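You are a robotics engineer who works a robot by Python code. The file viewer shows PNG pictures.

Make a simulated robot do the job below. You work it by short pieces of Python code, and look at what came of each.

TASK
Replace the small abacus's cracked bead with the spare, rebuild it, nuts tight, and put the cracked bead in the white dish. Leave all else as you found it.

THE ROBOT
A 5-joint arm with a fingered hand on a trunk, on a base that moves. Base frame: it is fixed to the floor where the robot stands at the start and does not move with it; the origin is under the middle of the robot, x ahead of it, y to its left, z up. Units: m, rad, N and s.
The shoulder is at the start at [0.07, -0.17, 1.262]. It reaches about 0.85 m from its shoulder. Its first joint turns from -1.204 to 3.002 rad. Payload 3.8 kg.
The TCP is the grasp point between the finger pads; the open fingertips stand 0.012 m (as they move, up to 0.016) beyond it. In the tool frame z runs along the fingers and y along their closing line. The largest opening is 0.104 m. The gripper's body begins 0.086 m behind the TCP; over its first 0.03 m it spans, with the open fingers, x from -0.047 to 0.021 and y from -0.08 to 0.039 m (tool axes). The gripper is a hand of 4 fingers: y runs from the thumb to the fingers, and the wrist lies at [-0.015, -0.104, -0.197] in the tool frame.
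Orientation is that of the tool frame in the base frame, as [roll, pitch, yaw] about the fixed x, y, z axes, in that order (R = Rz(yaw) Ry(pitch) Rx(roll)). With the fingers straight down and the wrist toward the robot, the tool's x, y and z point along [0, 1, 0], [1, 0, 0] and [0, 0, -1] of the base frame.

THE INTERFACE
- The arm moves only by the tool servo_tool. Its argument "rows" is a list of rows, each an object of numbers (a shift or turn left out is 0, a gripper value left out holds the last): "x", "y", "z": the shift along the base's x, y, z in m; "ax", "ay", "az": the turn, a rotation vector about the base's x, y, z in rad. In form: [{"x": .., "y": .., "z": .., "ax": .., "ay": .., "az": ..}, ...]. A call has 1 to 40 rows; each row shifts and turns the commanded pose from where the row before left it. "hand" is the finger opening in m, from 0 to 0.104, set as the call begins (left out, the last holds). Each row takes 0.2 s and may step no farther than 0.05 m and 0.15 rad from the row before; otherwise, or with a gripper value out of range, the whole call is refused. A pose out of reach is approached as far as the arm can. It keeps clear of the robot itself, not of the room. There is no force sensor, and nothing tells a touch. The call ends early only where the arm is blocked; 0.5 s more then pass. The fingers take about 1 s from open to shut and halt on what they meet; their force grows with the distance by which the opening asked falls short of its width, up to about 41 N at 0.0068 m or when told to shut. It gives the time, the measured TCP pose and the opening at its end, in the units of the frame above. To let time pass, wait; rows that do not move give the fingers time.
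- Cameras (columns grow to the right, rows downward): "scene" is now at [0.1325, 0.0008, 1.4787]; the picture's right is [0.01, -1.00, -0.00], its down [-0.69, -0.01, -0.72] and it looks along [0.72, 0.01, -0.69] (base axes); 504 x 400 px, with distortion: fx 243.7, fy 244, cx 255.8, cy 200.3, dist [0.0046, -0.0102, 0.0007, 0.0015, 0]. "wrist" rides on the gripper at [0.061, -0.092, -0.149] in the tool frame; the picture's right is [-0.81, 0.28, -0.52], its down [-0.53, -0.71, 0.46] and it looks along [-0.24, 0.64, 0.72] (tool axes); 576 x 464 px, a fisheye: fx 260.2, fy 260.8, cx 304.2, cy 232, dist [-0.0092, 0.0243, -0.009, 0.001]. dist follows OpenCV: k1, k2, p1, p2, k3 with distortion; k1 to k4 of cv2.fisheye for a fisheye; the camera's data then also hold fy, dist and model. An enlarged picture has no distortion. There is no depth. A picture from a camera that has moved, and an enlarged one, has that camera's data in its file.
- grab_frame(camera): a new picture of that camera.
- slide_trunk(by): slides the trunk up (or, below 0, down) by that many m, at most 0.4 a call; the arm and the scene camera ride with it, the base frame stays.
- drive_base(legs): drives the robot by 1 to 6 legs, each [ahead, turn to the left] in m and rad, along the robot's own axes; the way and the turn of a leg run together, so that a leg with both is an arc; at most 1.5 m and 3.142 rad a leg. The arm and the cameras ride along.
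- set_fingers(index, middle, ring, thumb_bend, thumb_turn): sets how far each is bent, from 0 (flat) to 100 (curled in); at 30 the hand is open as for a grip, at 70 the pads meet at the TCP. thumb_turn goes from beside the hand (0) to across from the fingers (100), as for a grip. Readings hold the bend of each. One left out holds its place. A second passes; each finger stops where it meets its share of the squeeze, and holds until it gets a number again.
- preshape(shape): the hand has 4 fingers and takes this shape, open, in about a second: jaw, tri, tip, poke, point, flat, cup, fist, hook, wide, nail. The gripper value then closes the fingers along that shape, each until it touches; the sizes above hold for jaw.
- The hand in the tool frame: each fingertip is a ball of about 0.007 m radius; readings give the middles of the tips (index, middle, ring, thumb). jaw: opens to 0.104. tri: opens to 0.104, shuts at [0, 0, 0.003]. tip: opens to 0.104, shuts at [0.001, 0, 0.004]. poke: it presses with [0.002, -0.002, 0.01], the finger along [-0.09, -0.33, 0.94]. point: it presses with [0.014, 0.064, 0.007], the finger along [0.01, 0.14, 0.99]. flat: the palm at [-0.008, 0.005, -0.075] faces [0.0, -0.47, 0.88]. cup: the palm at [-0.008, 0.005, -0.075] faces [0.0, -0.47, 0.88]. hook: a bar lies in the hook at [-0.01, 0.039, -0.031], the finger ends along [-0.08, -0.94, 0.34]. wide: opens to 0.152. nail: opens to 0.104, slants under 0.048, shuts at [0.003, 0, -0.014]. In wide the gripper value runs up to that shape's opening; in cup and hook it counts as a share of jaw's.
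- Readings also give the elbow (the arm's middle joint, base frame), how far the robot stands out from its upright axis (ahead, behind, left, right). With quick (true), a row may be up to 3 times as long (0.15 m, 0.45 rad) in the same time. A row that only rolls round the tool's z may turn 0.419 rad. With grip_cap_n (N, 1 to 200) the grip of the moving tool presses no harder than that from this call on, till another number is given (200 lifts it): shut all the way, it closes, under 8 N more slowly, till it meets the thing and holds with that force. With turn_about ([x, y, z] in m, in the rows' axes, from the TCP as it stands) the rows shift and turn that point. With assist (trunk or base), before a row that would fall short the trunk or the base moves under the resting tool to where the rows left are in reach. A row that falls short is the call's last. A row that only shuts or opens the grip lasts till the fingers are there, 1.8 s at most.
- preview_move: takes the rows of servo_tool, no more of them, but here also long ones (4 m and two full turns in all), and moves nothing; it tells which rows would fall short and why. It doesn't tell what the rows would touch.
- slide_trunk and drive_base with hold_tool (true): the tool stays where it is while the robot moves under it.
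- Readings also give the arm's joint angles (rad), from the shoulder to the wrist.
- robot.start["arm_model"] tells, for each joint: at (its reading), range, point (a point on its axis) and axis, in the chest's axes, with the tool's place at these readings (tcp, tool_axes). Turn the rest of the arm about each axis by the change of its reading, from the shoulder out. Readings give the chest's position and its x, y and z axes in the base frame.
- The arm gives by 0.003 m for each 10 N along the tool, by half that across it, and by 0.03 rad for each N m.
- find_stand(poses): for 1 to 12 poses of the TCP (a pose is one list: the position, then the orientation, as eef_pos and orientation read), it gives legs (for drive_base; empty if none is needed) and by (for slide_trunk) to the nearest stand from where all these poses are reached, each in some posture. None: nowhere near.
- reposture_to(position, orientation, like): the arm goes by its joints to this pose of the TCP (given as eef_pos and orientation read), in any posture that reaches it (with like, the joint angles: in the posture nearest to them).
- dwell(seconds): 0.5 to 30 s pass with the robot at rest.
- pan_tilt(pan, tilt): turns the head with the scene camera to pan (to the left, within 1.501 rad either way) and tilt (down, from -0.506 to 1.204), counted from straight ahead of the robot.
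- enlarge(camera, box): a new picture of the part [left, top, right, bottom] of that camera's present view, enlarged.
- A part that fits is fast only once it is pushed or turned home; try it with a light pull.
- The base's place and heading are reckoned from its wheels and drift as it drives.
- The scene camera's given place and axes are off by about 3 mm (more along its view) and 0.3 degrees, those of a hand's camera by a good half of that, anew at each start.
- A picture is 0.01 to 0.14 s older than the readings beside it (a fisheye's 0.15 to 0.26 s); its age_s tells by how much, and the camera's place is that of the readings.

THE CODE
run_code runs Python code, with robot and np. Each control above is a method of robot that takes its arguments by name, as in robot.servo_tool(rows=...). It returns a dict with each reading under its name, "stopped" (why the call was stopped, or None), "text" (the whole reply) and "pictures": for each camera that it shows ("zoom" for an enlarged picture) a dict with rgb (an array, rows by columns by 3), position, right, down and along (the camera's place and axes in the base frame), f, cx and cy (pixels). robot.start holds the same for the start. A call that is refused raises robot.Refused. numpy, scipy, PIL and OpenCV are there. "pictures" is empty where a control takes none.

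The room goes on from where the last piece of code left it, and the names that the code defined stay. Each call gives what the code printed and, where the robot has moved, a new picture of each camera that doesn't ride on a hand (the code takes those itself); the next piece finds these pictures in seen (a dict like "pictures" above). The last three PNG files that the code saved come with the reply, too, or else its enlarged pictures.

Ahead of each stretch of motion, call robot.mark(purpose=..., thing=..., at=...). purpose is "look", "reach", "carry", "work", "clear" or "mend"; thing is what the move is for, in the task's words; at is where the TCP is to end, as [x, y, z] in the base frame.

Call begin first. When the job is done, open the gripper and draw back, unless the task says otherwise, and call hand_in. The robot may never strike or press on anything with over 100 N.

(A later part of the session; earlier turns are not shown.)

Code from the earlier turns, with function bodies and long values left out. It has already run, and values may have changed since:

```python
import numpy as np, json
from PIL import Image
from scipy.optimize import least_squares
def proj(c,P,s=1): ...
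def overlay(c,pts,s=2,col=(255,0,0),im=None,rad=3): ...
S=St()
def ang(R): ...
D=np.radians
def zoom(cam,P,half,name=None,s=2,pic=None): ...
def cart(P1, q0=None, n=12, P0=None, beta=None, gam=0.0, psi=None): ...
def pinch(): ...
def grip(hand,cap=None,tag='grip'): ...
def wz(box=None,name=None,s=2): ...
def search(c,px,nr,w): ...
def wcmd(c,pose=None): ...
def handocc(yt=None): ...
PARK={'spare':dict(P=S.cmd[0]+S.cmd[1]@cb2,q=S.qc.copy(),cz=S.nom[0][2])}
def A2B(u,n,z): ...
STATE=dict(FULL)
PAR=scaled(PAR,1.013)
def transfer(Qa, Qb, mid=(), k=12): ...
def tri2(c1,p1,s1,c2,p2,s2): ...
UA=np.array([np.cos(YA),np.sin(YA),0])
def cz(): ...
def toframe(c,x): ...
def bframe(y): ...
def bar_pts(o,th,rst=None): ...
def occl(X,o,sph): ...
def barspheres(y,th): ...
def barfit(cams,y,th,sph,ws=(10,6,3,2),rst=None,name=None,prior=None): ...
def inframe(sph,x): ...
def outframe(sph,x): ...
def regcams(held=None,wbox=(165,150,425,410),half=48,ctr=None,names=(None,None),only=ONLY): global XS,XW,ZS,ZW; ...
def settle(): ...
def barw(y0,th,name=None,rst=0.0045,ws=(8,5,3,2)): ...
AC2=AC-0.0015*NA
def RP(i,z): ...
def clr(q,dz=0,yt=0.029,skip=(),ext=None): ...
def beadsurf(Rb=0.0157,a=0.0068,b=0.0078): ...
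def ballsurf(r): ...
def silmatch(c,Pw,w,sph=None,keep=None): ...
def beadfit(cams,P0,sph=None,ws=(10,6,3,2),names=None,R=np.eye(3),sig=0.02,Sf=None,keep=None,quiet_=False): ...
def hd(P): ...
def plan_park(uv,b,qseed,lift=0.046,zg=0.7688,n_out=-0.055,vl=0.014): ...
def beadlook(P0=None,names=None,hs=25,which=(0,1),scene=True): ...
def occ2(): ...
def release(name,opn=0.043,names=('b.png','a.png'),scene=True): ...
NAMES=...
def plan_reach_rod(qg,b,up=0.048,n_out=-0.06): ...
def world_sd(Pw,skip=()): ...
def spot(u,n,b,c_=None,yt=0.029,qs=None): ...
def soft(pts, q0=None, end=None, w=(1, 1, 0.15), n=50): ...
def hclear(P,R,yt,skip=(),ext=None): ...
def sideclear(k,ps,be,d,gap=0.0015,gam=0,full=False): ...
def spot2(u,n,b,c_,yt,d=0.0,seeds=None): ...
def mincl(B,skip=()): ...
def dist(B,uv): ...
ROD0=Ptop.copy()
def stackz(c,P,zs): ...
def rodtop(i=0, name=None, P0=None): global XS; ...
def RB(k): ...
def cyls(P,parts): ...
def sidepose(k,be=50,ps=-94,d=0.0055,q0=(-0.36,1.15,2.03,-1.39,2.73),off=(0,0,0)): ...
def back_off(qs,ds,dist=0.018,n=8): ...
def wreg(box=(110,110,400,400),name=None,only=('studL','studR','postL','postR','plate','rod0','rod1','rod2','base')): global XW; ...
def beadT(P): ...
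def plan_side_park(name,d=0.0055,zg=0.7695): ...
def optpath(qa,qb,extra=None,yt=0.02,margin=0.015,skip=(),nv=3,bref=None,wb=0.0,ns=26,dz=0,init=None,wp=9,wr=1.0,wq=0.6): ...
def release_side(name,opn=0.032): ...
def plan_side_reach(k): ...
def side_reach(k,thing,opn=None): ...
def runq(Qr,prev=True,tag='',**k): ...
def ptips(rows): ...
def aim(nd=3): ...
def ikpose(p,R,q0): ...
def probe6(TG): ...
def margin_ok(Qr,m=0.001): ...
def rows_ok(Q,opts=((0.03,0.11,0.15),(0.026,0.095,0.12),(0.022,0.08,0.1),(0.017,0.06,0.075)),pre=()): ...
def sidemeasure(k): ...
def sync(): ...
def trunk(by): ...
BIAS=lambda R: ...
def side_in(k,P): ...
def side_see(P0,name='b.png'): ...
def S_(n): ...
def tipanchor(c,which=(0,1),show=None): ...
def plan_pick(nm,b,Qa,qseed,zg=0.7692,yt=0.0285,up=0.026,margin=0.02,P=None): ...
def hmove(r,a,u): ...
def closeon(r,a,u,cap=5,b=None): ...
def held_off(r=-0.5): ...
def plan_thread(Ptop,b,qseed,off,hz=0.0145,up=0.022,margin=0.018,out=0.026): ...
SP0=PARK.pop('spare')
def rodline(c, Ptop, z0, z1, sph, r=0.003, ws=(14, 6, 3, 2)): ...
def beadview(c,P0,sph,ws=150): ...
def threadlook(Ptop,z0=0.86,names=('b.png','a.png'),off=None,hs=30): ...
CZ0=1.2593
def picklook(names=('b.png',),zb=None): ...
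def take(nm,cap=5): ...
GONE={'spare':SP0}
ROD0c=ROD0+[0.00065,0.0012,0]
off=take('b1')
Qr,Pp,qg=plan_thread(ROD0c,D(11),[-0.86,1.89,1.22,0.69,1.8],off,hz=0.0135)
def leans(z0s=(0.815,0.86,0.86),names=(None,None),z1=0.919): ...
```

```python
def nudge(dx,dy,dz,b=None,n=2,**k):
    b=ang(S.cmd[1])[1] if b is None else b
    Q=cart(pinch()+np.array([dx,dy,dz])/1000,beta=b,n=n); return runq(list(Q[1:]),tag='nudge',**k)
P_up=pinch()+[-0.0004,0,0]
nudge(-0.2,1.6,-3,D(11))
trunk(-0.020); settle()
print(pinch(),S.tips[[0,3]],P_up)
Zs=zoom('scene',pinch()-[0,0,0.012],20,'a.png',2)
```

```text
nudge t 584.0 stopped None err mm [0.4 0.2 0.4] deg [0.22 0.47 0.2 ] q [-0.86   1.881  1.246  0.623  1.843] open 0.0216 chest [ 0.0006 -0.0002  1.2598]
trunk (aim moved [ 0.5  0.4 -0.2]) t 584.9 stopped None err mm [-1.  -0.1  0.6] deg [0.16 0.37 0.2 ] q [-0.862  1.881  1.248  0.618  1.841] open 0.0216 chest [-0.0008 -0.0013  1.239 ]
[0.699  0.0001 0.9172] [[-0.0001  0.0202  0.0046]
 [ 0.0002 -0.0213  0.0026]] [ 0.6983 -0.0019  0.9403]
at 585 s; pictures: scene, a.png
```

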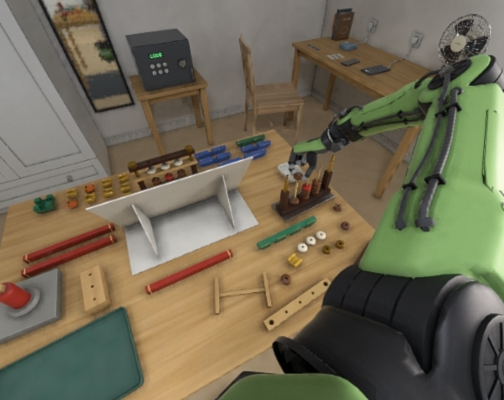

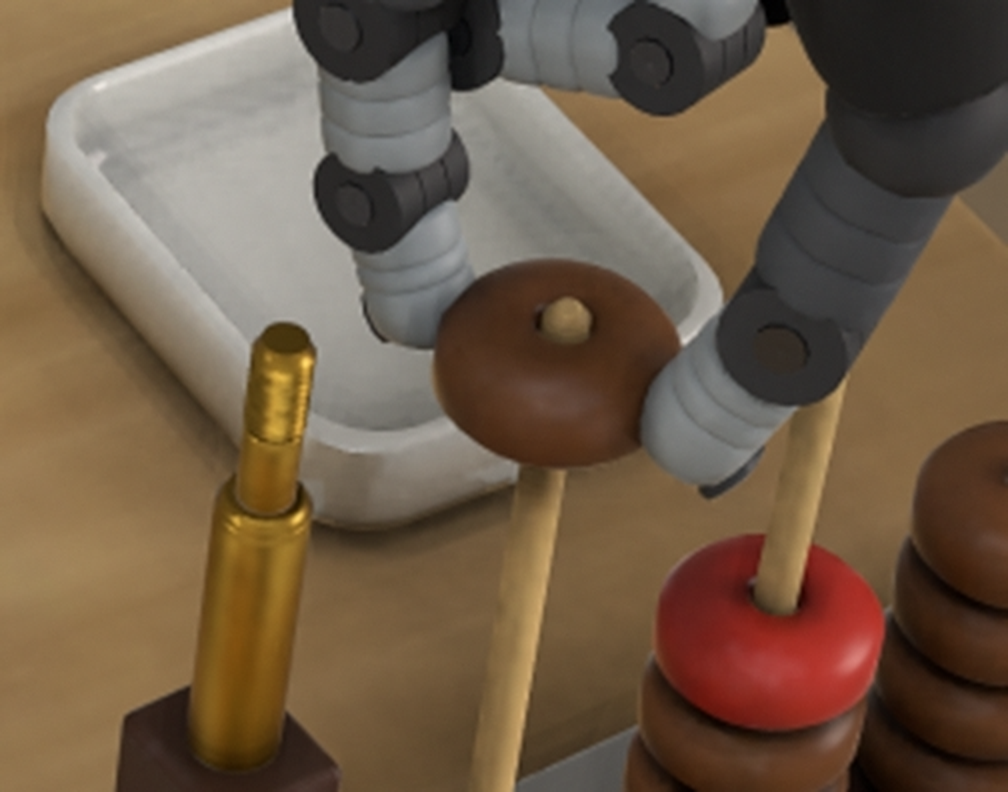

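```python
dd=(P_up-pinch())*1000
nudge(dd[0],dd[1]-0.5,-1,D(11),n=1)
trunk(0.851-pinch()[2]); print(pinch())
robot.mark(purpose='clear',thing=NAMES['b1'],at=np.r_[pinch()[:2],0.945].tolist())
grip(0.041); STATE['n0']=2
trunk(CZ0-cz()); print(pinch()); settle()
o=leans((0.83,0.86,0.86),names=(None,'a.png'))
Qr,Pg,qg=plan_pick('b2',D(11),cart(pinch()+[0,0,0.012]),[-0.89,1.31,1.23,0.27,1.71],zg=0.7693,yt=0.0275)
```

```text
nudge t 585.9 stopped None err mm [ 0.1 -0.5 -0.6] deg [0.22 0.47 0.12] q [-0.862  1.874  1.246  0.621  1.836] open 0.0216 chest [-0.0004 -0.0015  1.239 ]
trunk (aim moved [ 0.3  0.1 -0.3]) t 587.2 stopped None err mm [-0.7  0.4  2. ] deg [0.16 0.37 0.12] q [-0.862  1.878  1.246  0.62   1.838] open 0.0216 chest [-0.0001 -0.0003  1.1744]
[ 0.6986 -0.0023  0.8507]
grip t 588.6 stopped None err mm [ 0.9 -0.8  0.2] deg [0.16 0.37 0.12] q [-0.864  1.876  1.246  0.62   1.838] open 0.0428 chest [ 0.0002 -0.0004  1.1744]
[[0.0003, 0.0291, 0.0043], [0.0, -0.0281, 0.002]] [53.0, 93.0, 95.0, 52.0, 100.0]
trunk (aim moved [ 0.  0. -0.]) t 590.2 stopped None err mm [-1.2 -0.2 -0.2] deg [0.22 0.47 0.12] q [-0.864  1.874  1.248  0.62   1.836] open 0.0429 chest [ 0.0011 -0.0006  1.2608]
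[ 0.6986 -0.0023  0.9359]
  rod0 n 31 top off 2.5 lean 0.76 base off 0.7 r 3.03 lat [ 0.68 -0.73]
  rod1 n 15 top off 2.0 lean -0.13 base off 2.3 r 3.00 lat [ 0.29 -0.96]
  rod2 n 60 top off -1.3 lean -0.17 base off -0.9 r 3.01 lat [-0.04 -1.  ]
  stud-1 n 70 off at 0.895 1.2 lean -0.37 r 5.88
  stud1 n 62 off at 0.895 -1.5 lean 0.43 r 5.76
  rod0 n 56 top off 4.1 lean 0.38 base off 3.2 r 3.03 lat [-0.09 -1.  ]
  rod1 n 25 top off 3.0 lean -0.48 base off 4.2 r 3.04 lat [-0.14 -0.99]
  rod2 n 60 top off 3.9 lean 0.08 base off 3.8 r 3.04 lat [-0.19 -0.98]
  stud-1 n 80 off at 0.895 2.1 lean -0.15 r 6.02
  stud1 n 73 off at 0.895 4.2 lean -0.47 r 5.65
rows 12
[-0.041  0.001  0.948] [22. 14. -0.] [-0.85  1.87  1.21  0.7   1.87]
[ 0.001 -0.063  0.919] [18. 22. -4.] [-0.82  1.65  1.08  0.89  1.79]
[ 0.03  -0.113  0.853] [ 9. 20. -2.] [-0.88  1.5   1.09  0.75  1.74]
[ 0.057 -0.159  0.789] [-3. 15.  0.] [-0.9   1.35  1.15  0.49  1.69]
[ 0.057 -0.159  0.769] [-9. 11.  0.] [-0.89  1.32  1.23  0.28  1.7 ]
clearance {'table': (1.2, 110), 'p_b2': (4.3, 110)} of 111
at 591 s; pictures: scene, a.png
```

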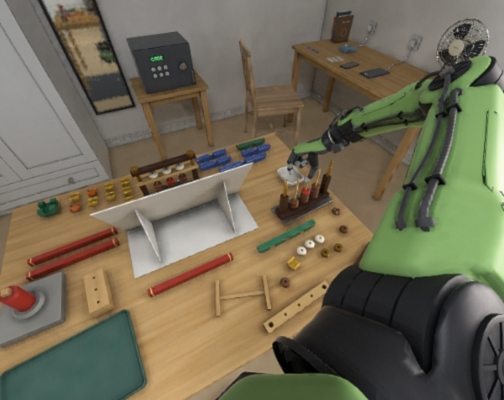

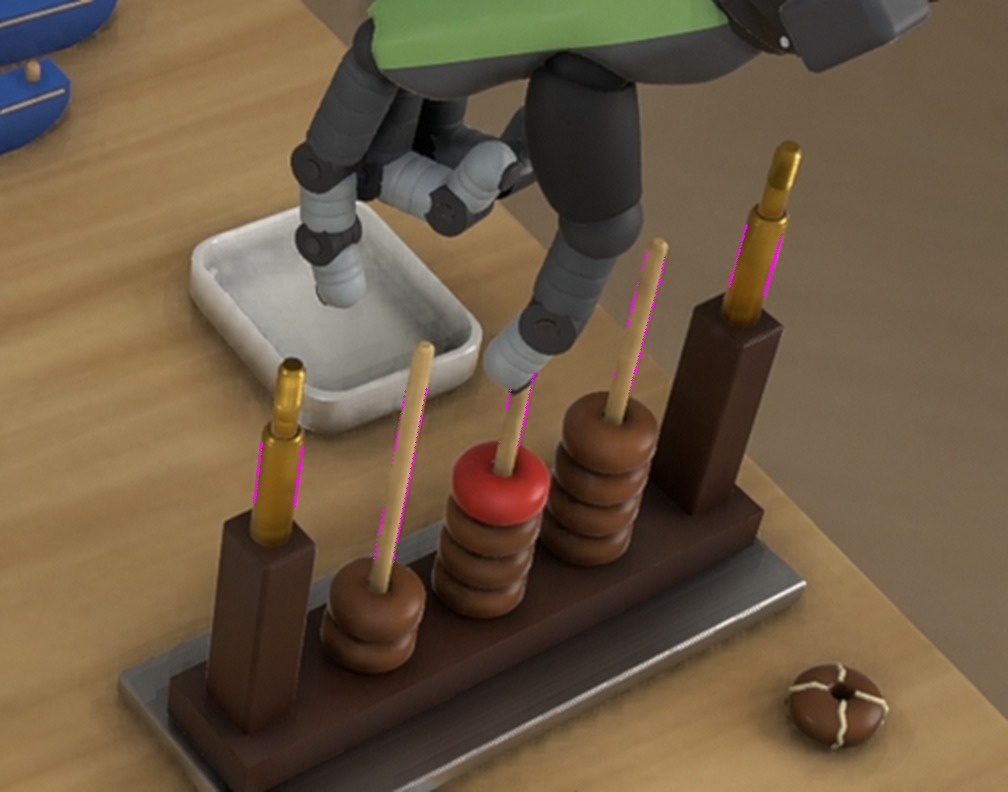

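```python
robot.mark(purpose='reach',thing=NAMES['b2'],at=Pg.tolist())
runq(Qr,tag='to b2'); settle()
P=picklook(); o=hd(P)
Zs=zoom('scene',A2B(0,0,-0.05),46,'a.png',2)
if abs(o[0])<1.8 and abs(o[1])<3:
    off=take('b2')
    Qr,Pp,qg=plan_thread(ROD0c+[0.0012,-0.0008,0],D(11),[-0.86,1.89,1.22,0.69,1.8],off,hz=0.0135)
```

```text
to b2 t 593.5 stopped None err mm [0.4 0.5 0.1] deg [-0.    0.23  0.03] q [-0.892  1.318  1.232  0.281  1.705] open 0.0429 chest [ 0.0004 -0.0011  1.2592]
bead pts 55 size -0.008 from pinch (right,along,up) [ 1.   0.6 -0.8]
grip t 595.5 stopped None err mm [0.4 0.9 0.3] deg [0.05 0.26 0.09] q [-0.892  1.318  1.232  0.283  1.705] open 0.0245 chest [ 0.0005 -0.0008  1.2592]
[[0.0002, 0.0204, 0.0041], [-0.0001, -0.0219, 0.0029]] [59.0, 96.0, 98.0, 60.0, 100.0]
bead pts 41 size -0.022 from pinch (right,along,up) [ 0.3 -0.4 -0.5]
off [-0.2 -0.9  3.9] tips [ 0.0189 -0.0219]
rows 12
[ 0.057 -0.159  0.776] [-6. 12.  0.] [-0.89  1.33  1.2   0.36  1.69]
[ 0.04  -0.125  0.832] [ 7. 17. -1.] [-0.9   1.47  1.12  0.65  1.7 ]
[ 0.01  -0.073  0.895] [18. 18. -2.] [-0.86  1.64  1.1   0.81  1.74]
[-0.024 -0.015  0.948] [25. 15. -2.] [-0.83  1.81  1.14  0.8   1.78]
[-0.042  0.004  0.94 ] [23. 11.  0.] [-0.86  1.89  1.23  0.64  1.83]
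clearance {'rod0': (8.0, 106), 'table': (0.8, 0)} of 107
at 596 s; pictures: scene, a.png, b.png
```

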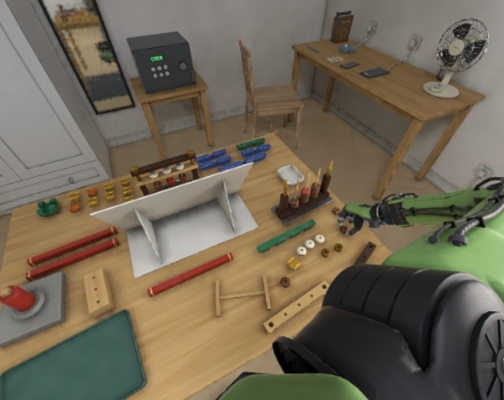

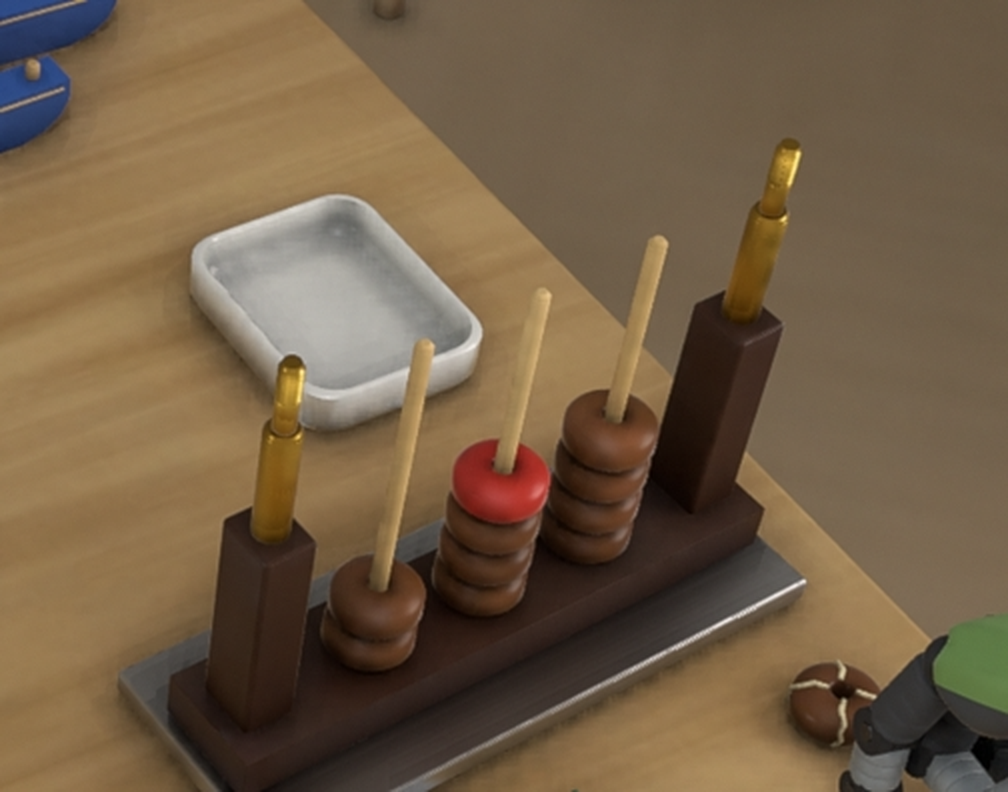

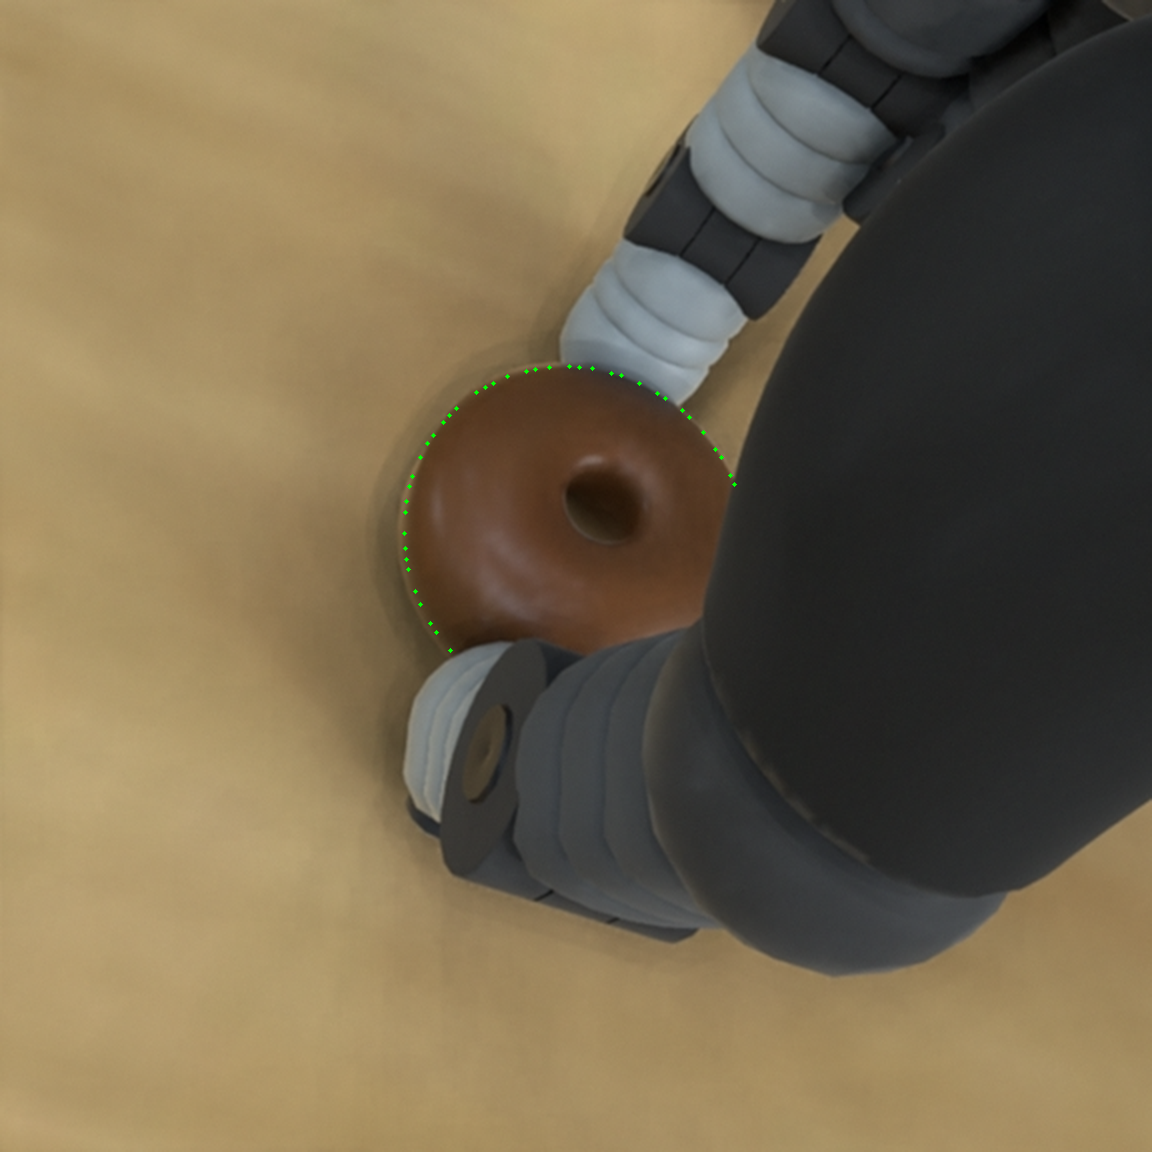

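```python
robot.mark(purpose='carry',thing=NAMES['b2'],at=np.r_[Pp[:2],0.85].tolist())
runq(Qr,tag='over rod'); settle()
d=threadlook(ROD0c,0.83,off=off)
```

```text
over rod t 598.9 stopped None err mm [0.7 1.1 1.1] deg [0.16 0.37 0.11] q [-0.86   1.885  1.229  0.651  1.834] open 0.0274 chest [ 0.0004 -0.0009  1.2586]
bead 38 pts size -0.000 shift [ 0.  -0.5 -0.2]; rod 43 pts off 3.1 lean 0.59 r 3.02; bead-rod -1.31 along [ 0.71 -0.71]
bead 50 pts size -0.014 shift [-1.4 -4.5 -1.2]; rod 37 pts off 3.1 lean 0.33 r 3.29; bead-rod 2.20 along [-0.09 -1.  ]
bead from rod, base mm [-3.75 -1.88]
at 599 s; pictures: scene, b.png, a.png
```

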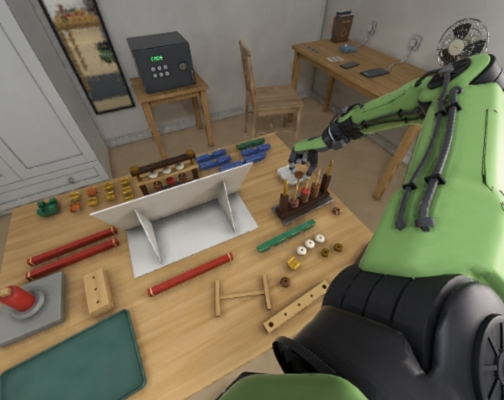

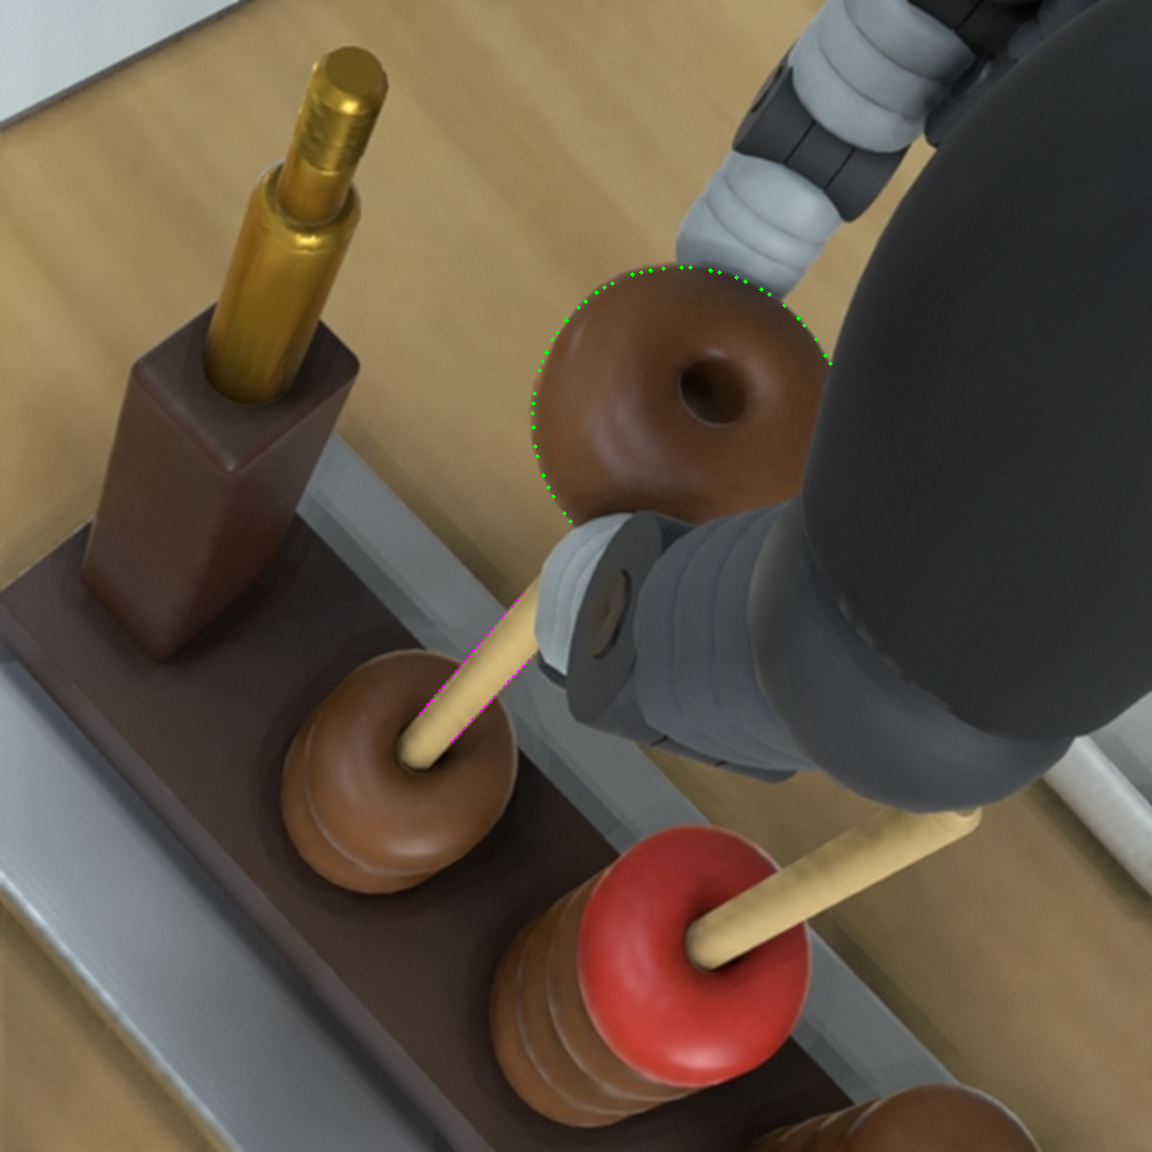

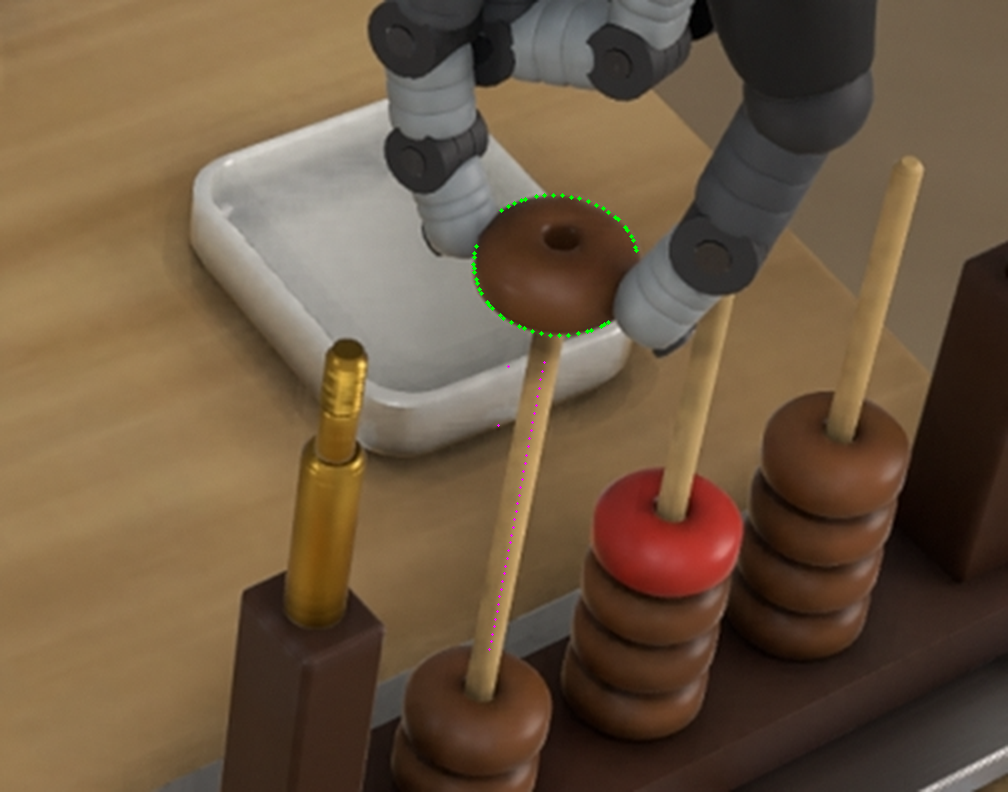

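```python
def rodline(c,Ptop,z0,z1,sph,r=0.003,starts=np.arange(-0.006,0.0091,0.0015)):
    v=Ptop-np.array(c['position']); lat=np.cross(v,[0,0,1.]); lat/=np.linalg.norm(lat); zs=np.linspace(z0,z1,40); sc=c['f']/np.linalg.norm(v)/1000
    best=None; X=np.c_[np.tile(Ptop[:2],(40,1)),zs]
    for a0 in starts:
        x=np.array([a0,0.,r])
        for w in (1.0,0.6,0.35):
            Ms=[]
            for sg in (1,-1):
                Xe=X+np.outer(x[0]+x[1]*(zs-Ptop[2])+sg*x[2],lat); px=proj(c,Xe); tg=proj(c,Xe+[0,0,1e-4])-px; tg/=np.linalg.norm(tg,axis=1,keepdims=True); nr=np.c_[-tg[:,1],tg[:,0]]
                m,ok=search(c,px,nr,max(1.5,w*sc*1.5)); ok&=occl(Xe,np.array(c['position']),sph); Ms.append((sg,X[ok],m[ok],nr[ok]))
            if min(len(m[1]) for m in Ms)<3: break
            f=lambda y:np.concatenate([((proj(c,X_+np.outer(y[0]+y[1]*(X_[:,2]-Ptop[2])+sg*y[2],lat))-m)*nr).sum(1)/sc for sg,X_,m,nr in Ms]+[[(y[2]-r)*3000,y[1]*20]])
            s_=least_squares(f,x,x_scale=[0.001,0.01,0.001],loss='soft_l1',f_scale=0.1); x=s_.x
        else:
            g=np.abs(s_.fun[:-2])<0.15; n0=len(Ms[0][1]); score=g.sum()+2*min(g[:n0].sum(),g[n0:].sum())
            if abs(x[2]-r)<0.0005 and (best is None or score>best[0]): best=(score,x,np.concatenate([X_+np.outer(x[0]+x[1]*(X_[:,2]-Ptop[2])+sg*x[2],lat) for sg,X_,m,nr in Ms]))
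    if best is None: best=(0,np.array([np.nan,np.nan,r]),X[:1])
    return lat,best
d=threadlook(ROD0c,0.83,off=off,names=(None,'a.png'))
```

```text
bead 39 pts size -0.000 shift [ 0.  -0.5 -0.2]; rod 81 pts off 3.1 lean 0.58 r 3.02; bead-rod -1.27 along [ 0.71 -0.71]
bead 50 pts size -0.013 shift [-1.4 -4.5 -1.1]; rod 139 pts off 6.2 lean 0.49 r 3.01; bead-rod -0.90 along [-0.09 -1.  ]
bead from rod, base mm [-0.82  0.98]
at 599 s; pictures: a.png
```

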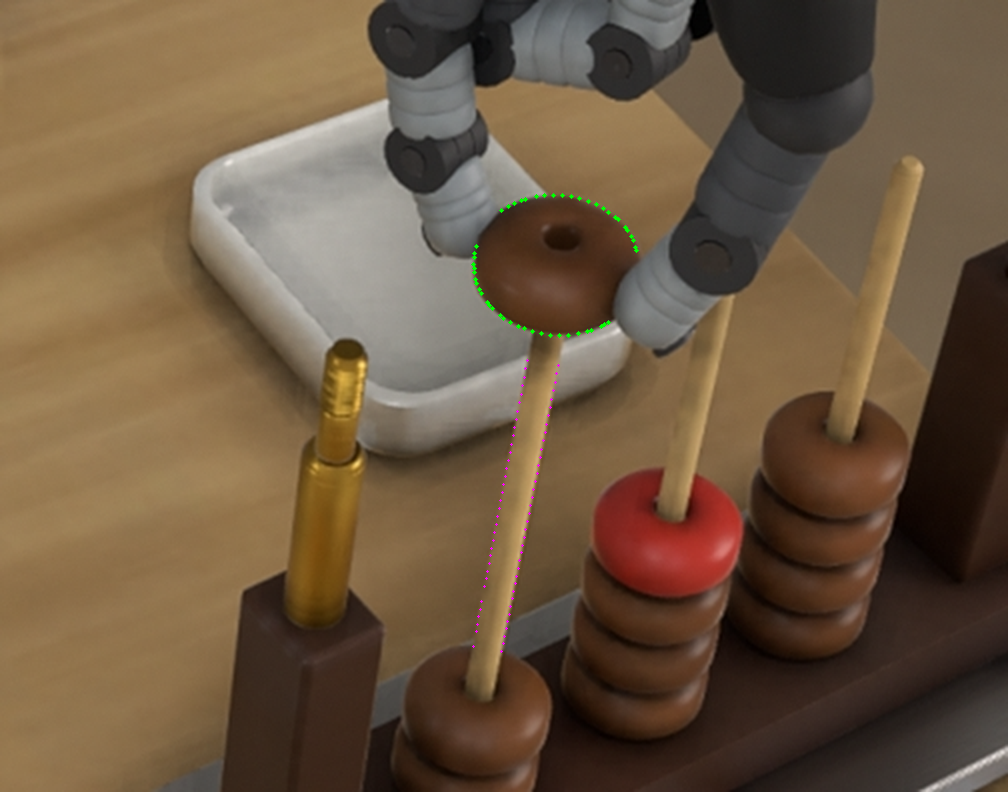

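```python
P_up=pinch()+[-0.0005,0.0003,0]
nudge(0.4,-0.6,-3,D(11))
trunk(-0.020); settle()
print(pinch(),S.tips[[0,3]],P_up)
Zs=zoom('scene',pinch()-[0,0,0.012],20,'a.png',2)
```

```text
nudge t 600.2 stopped None err mm [ 0.9  1.1 -0.1] deg [0.16 0.37 0.19] q [-0.86   1.878  1.241  0.627  1.843] open 0.0274 chest [ 0.0002 -0.0009  1.2588]
trunk (aim moved [ 0.4  0.8 -0. ]) t 601.2 stopped None err mm [-1.7 -0.2  1.3] deg [0.16 0.37 0.19] q [-0.86   1.878  1.243  0.623  1.843] open 0.0274 chest [-0.0001 -0.0002  1.2386]
[ 0.7002 -0.002   0.9173] [[ 0.0005  0.0189  0.0042]
 [-0.0001 -0.0219  0.0029]] [ 0.6989 -0.0019  0.9403]
at 602 s; pictures: scene, a.png
```

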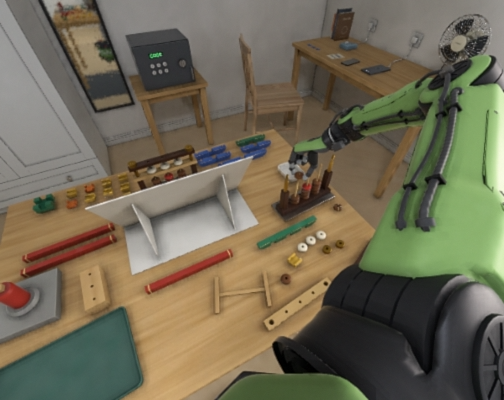

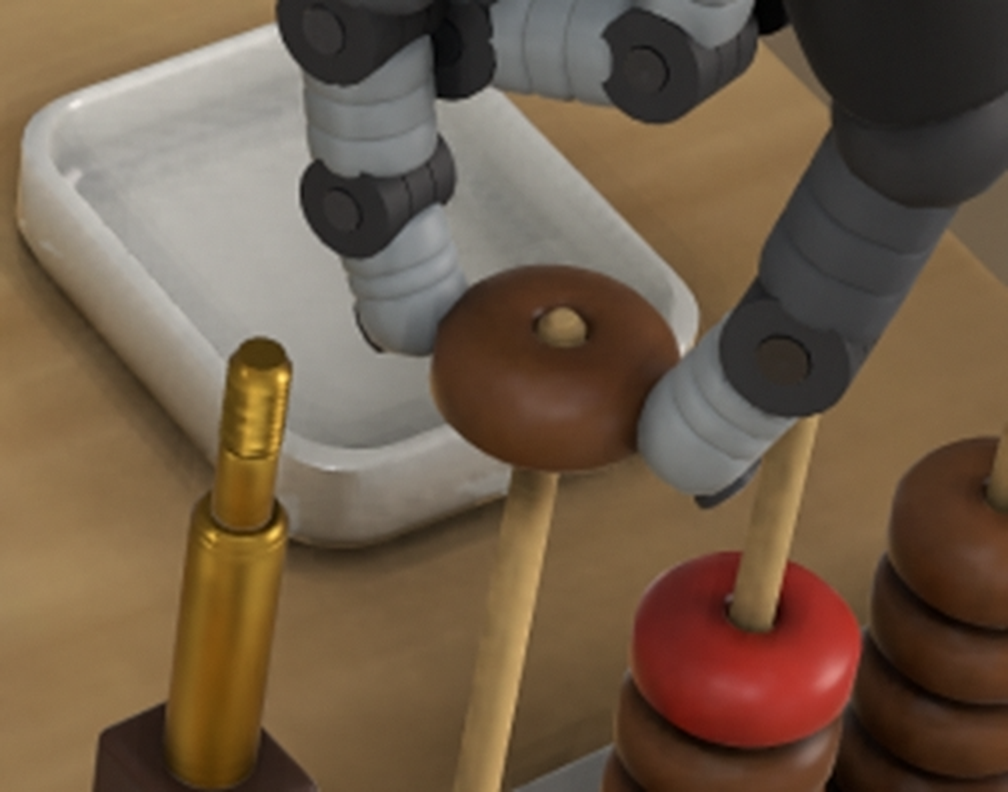

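```python
nudge(-1.0,0.9,-1,D(11),n=1)
trunk(0.849-pinch()[2]); print(pinch())
robot.mark(purpose='clear',thing=NAMES['b2'],at=np.r_[pinch()[:2],0.945].tolist())
grip(0.041); STATE['n0']=3
trunk(CZ0-cz()); print(pinch()); settle()
o=leans((0.845,0.86,0.86),names=(None,'a.png'))
Qr,Pg,qg=plan_pick('b3',D(11),cart(pinch()+[0,0,0.012]),[-0.83,0.84,2.18,-0.72,1.26],zg=0.7690,yt=0.0285,P=PARK['b3']['pin'])
```

```text
nudge t 602.2 stopped None err mm [0.6 0.7 1.1] deg [-0.23  0.46  0.12] q [-0.867  1.881  1.25   0.609  1.852] open 0.0274 chest [ 0.0013 -0.0002  1.2414]
trunk (aim moved [ 0.3 -0.1 -0.6]) t 603.5 stopped None err mm [-1.4 -0.6  1.7] deg [-0.08  0.38  0.03] q [-0.866  1.881  1.248  0.611  1.85 ] open 0.0274 chest [-0.0005  0.001   1.1733]
[ 0.6995 -0.0011  0.8484]
grip t 605.0 stopped None err mm [-0.5 -1.3 -0.1] deg [-0.08  0.38  0.03] q [-0.866  1.88   1.248  0.611  1.85 ] open 0.0406 chest [-0.0001  0.0009  1.1733]
[[-0.0003, 0.0264, 0.0042], [-0.0005, -0.0279, 0.003]] [54.0, 93.0, 95.0, 54.0, 100.0]
trunk (aim moved [0.  0.1 0.1]) t 606.6 stopped None err mm [-0.9  0.  -0.6] deg [-0.03  0.48  0.03] q [-0.867  1.88   1.251  0.607  1.848] open 0.0406 chest [ 0.0008 -0.001   1.261 ]
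[ 0.6995 -0.001   0.9359]
  rod0 n 45 top off 0.0 lean -0.15 base off 0.4 r 3.04 lat [ 0.67 -0.74]
  rod1 n 31 top off 5.3 lean -0.31 base off 6.1 r 3.28 lat [ 0.27 -0.96]
  rod2 n 107 top off -1.7 lean 0.11 base off -1.9 r 2.98 lat [-0.06 -1.  ]
  stud-1 n 129 off at 0.895 1.1 lean -0.10 r 5.88
  stud1 n 114 off at 0.895 -2.3 lean 0.07 r 5.95
  rod0 n 95 top off 3.1 lean 0.02 base off 3.1 r 3.09 lat [-0.09 -1.  ]
  rod1 n 21 top off 9.9 lean 0.46 base off 8.8 r 2.97 lat [-0.14 -0.99]
  rod2 n 91 top off 3.9 lean -0.07 base off 4.0 r 2.98 lat [-0.19 -0.98]
  stud-1 n 160 off at 0.895 2.0 lean -0.31 r 5.96
  stud1 n 129 off at 0.895 4.3 lean -0.01 r 5.73
rows 19
[-0.043  0.002  0.948] [21. 14. -0.] [-0.85  1.88  1.22  0.68  1.88]
[-0.067 -0.066  0.928] [26. 28. -5.] [-0.81  1.69  1.22  0.92  1.8 ]
[-0.123 -0.104  0.874] [25. 29. -2.] [-0.88  1.63  1.46  0.68  1.74]
[-0.185 -0.147  0.829] [23. 25. -1.] [-0.95  1.56  1.75  0.3   1.65]
[-0.223 -0.197  0.798] [16. 18. -0.] [-0.99  1.36  2.02 -0.13  1.46]
[-0.23  -0.21   0.788] [ 1. 15. -0.] [-0.94  1.12  2.15 -0.47  1.41]
[-0.23  -0.21   0.769] [-13.  11.  -0.] [-0.82  0.83  2.18 -0.74  1.26]
[-0.23  -0.21   0.769] [-13.  11.  -0.] [-0.82  0.83  2.18 -0.74  1.26]
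clearance {'ob1': (10.7, 257), 'table': (0.5, 257), 'p_b3': (3.0, 251)} of 258
at 607 s; pictures: scene, a.png
```

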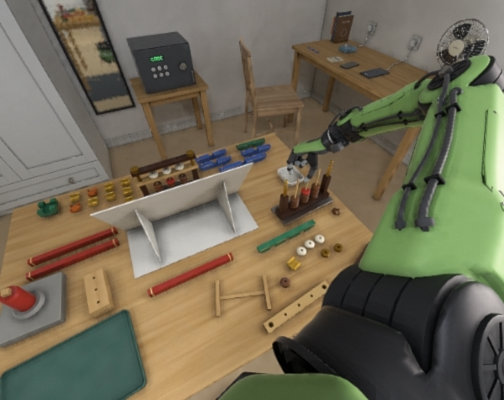

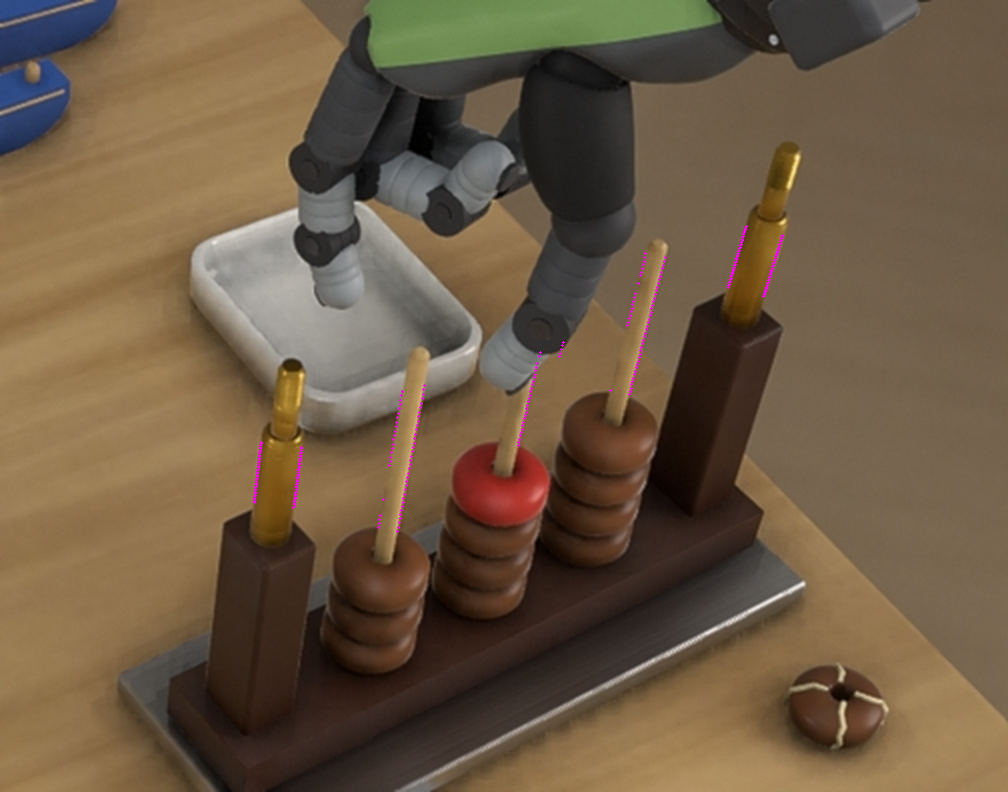

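```python
RODUP=S.cmd[0]+S.cmd[1]@off; RODUP[2]=ROD0[2]; print(RODUP-ROD0c)
robot.mark(purpose='reach',thing=NAMES['b3'],at=Pg.tolist())
runq(Qr,hand=0.045,tag='to b3'); settle()
P=picklook(); o=hd(P)
Zs=zoom('scene',pinch(),25,'a.png',2)
```

```text
[0.0013 0.0003 0.    ]
to b3 t 611.4 stopped None err mm [ 0.  -0.1 -0.6] deg [0.24 0.16 0.07] q [-0.82   0.827  2.176 -0.733  1.262] open 0.0439 chest [ 0.0003 -0.0008  1.2606]
bead pts 47 size -0.002 from pinch (right,along,up) [ 2.1  0.5 -0.8]
at 612 s; pictures: scene, b.png, a.png
```

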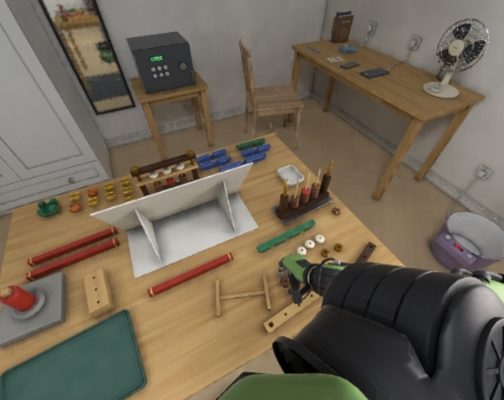

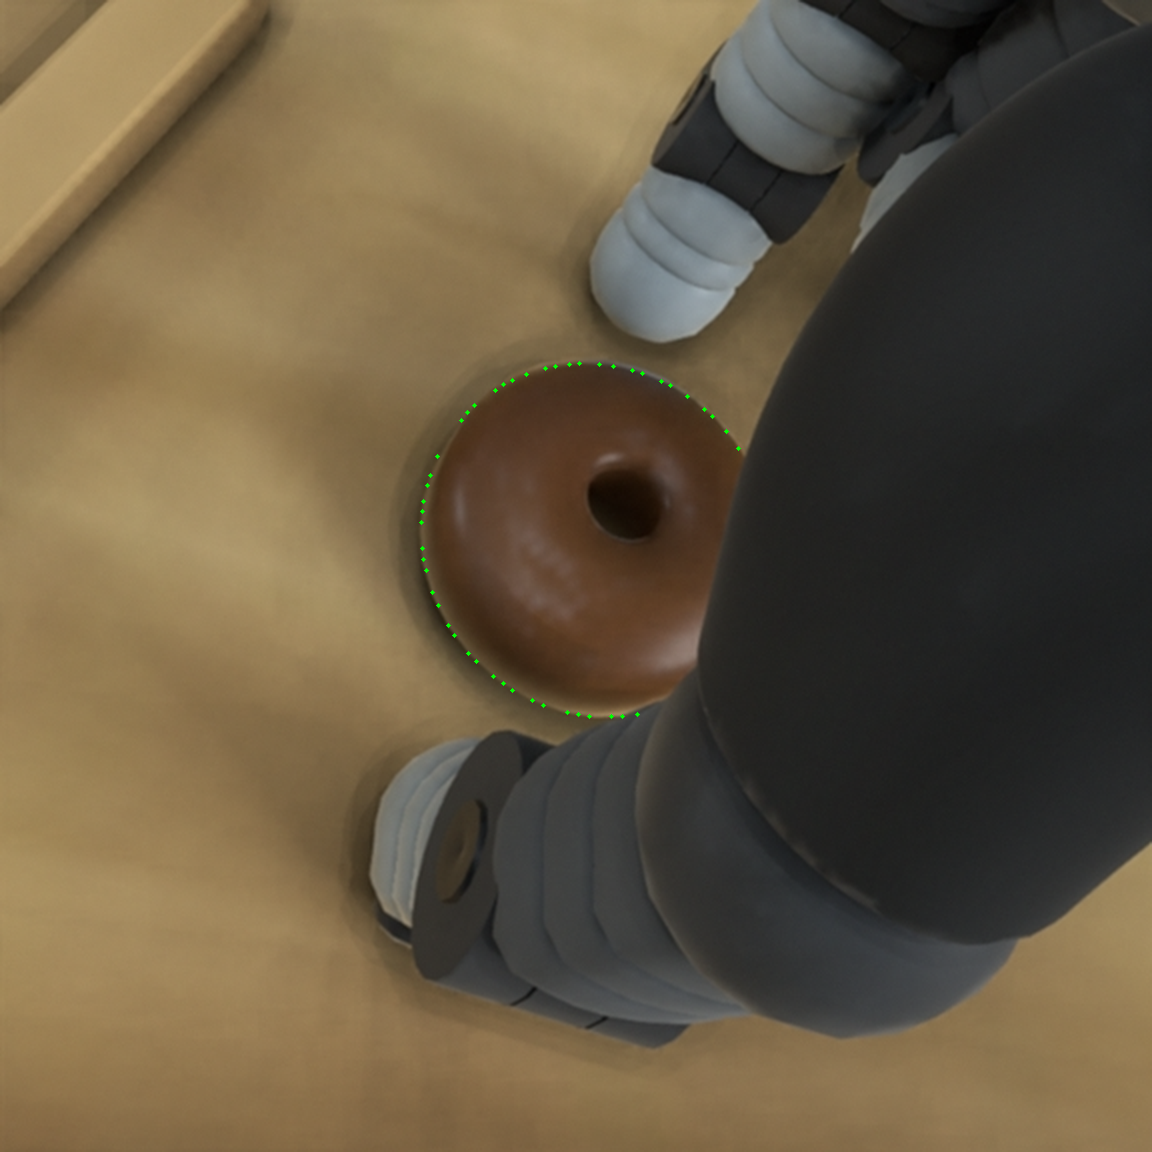

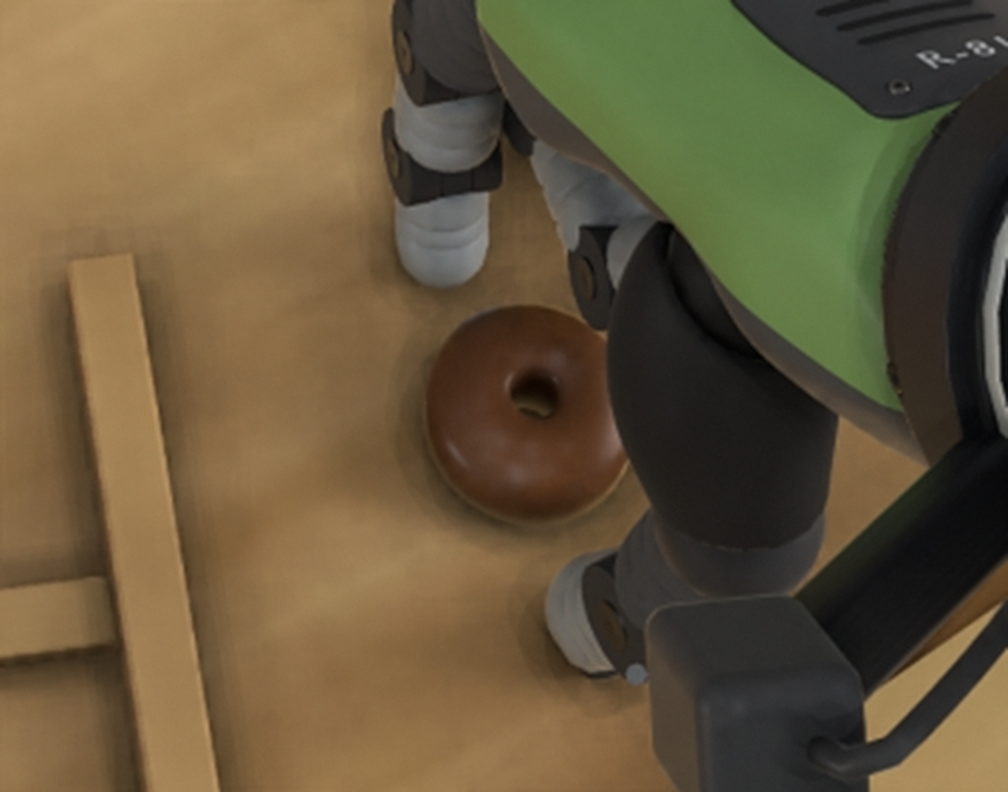

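```python
Q=cart(hmove(2.0,0.3,0),beta=D(11),n=1); runq([Q[-1]],tag='centre')
off=take('b3')
Qr,Pp,qg=plan_thread(ROD0c+[0.0007,-0.0003,0],D(11),[-0.86,1.89,1.22,0.69,1.8],off,hz=0.0135)
```

```text
centre t 612.4 stopped None err mm [-0.   1.  -0.4] deg [0.24 0.29 0.17] q [-0.829  0.845  2.173 -0.717  1.272] open 0.0439 chest [ 0.0004 -0.0008  1.2606]
grip t 613.3 stopped None err mm [-0.3  0.9 -0.1] deg [0.24 0.29 0.11] q [-0.829  0.846  2.173 -0.717  1.274] open 0.0274 chest [-0.0001  0.0004  1.2609]
[[-0.0003, 0.0213, 0.0038], [-0.0002, -0.0228, 0.0031]] [59.0, 93.0, 95.0, 58.0, 100.0]
bead pts 38 size -0.011 from pinch (right,along,up) [ 0.1 -1.1 -0.5]
off [-0.  -1.6  4. ] tips [ 0.0186 -0.0228]
rows 19
[-0.228 -0.21   0.777] [-10.  12.  -0.] [-0.86  0.93  2.18 -0.67  1.33]
[-0.228 -0.21   0.791] [ 8. 14. -0.] [-0.97  1.22  2.12 -0.36  1.4 ]
[-0.222 -0.177  0.813] [21. 20. -2.] [-0.96  1.44  1.96  0.01  1.48]
[-0.179 -0.125  0.852] [28. 26. -4.] [-0.9   1.59  1.69  0.44  1.62]
[-0.115 -0.085  0.895] [30. 26. -5.] [-0.85  1.67  1.41  0.75  1.69]
[-0.06  -0.04   0.945] [30. 21. -4.] [-0.81  1.77  1.21  0.89  1.75]
[-0.043  0.004  0.94 ] [23. 11.  0.] [-0.86  1.89  1.24  0.63  1.83]
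[-0.043  0.004  0.94 ] [23. 11.  0.] [-0.86  1.89  1.24  0.63  1.83]
clearance {'rod0': (8.1, 249), 'ob1': (10.7, 0), 'table': (0.5, 0)} of 250
at 614 s; pictures: scene, b.png
```

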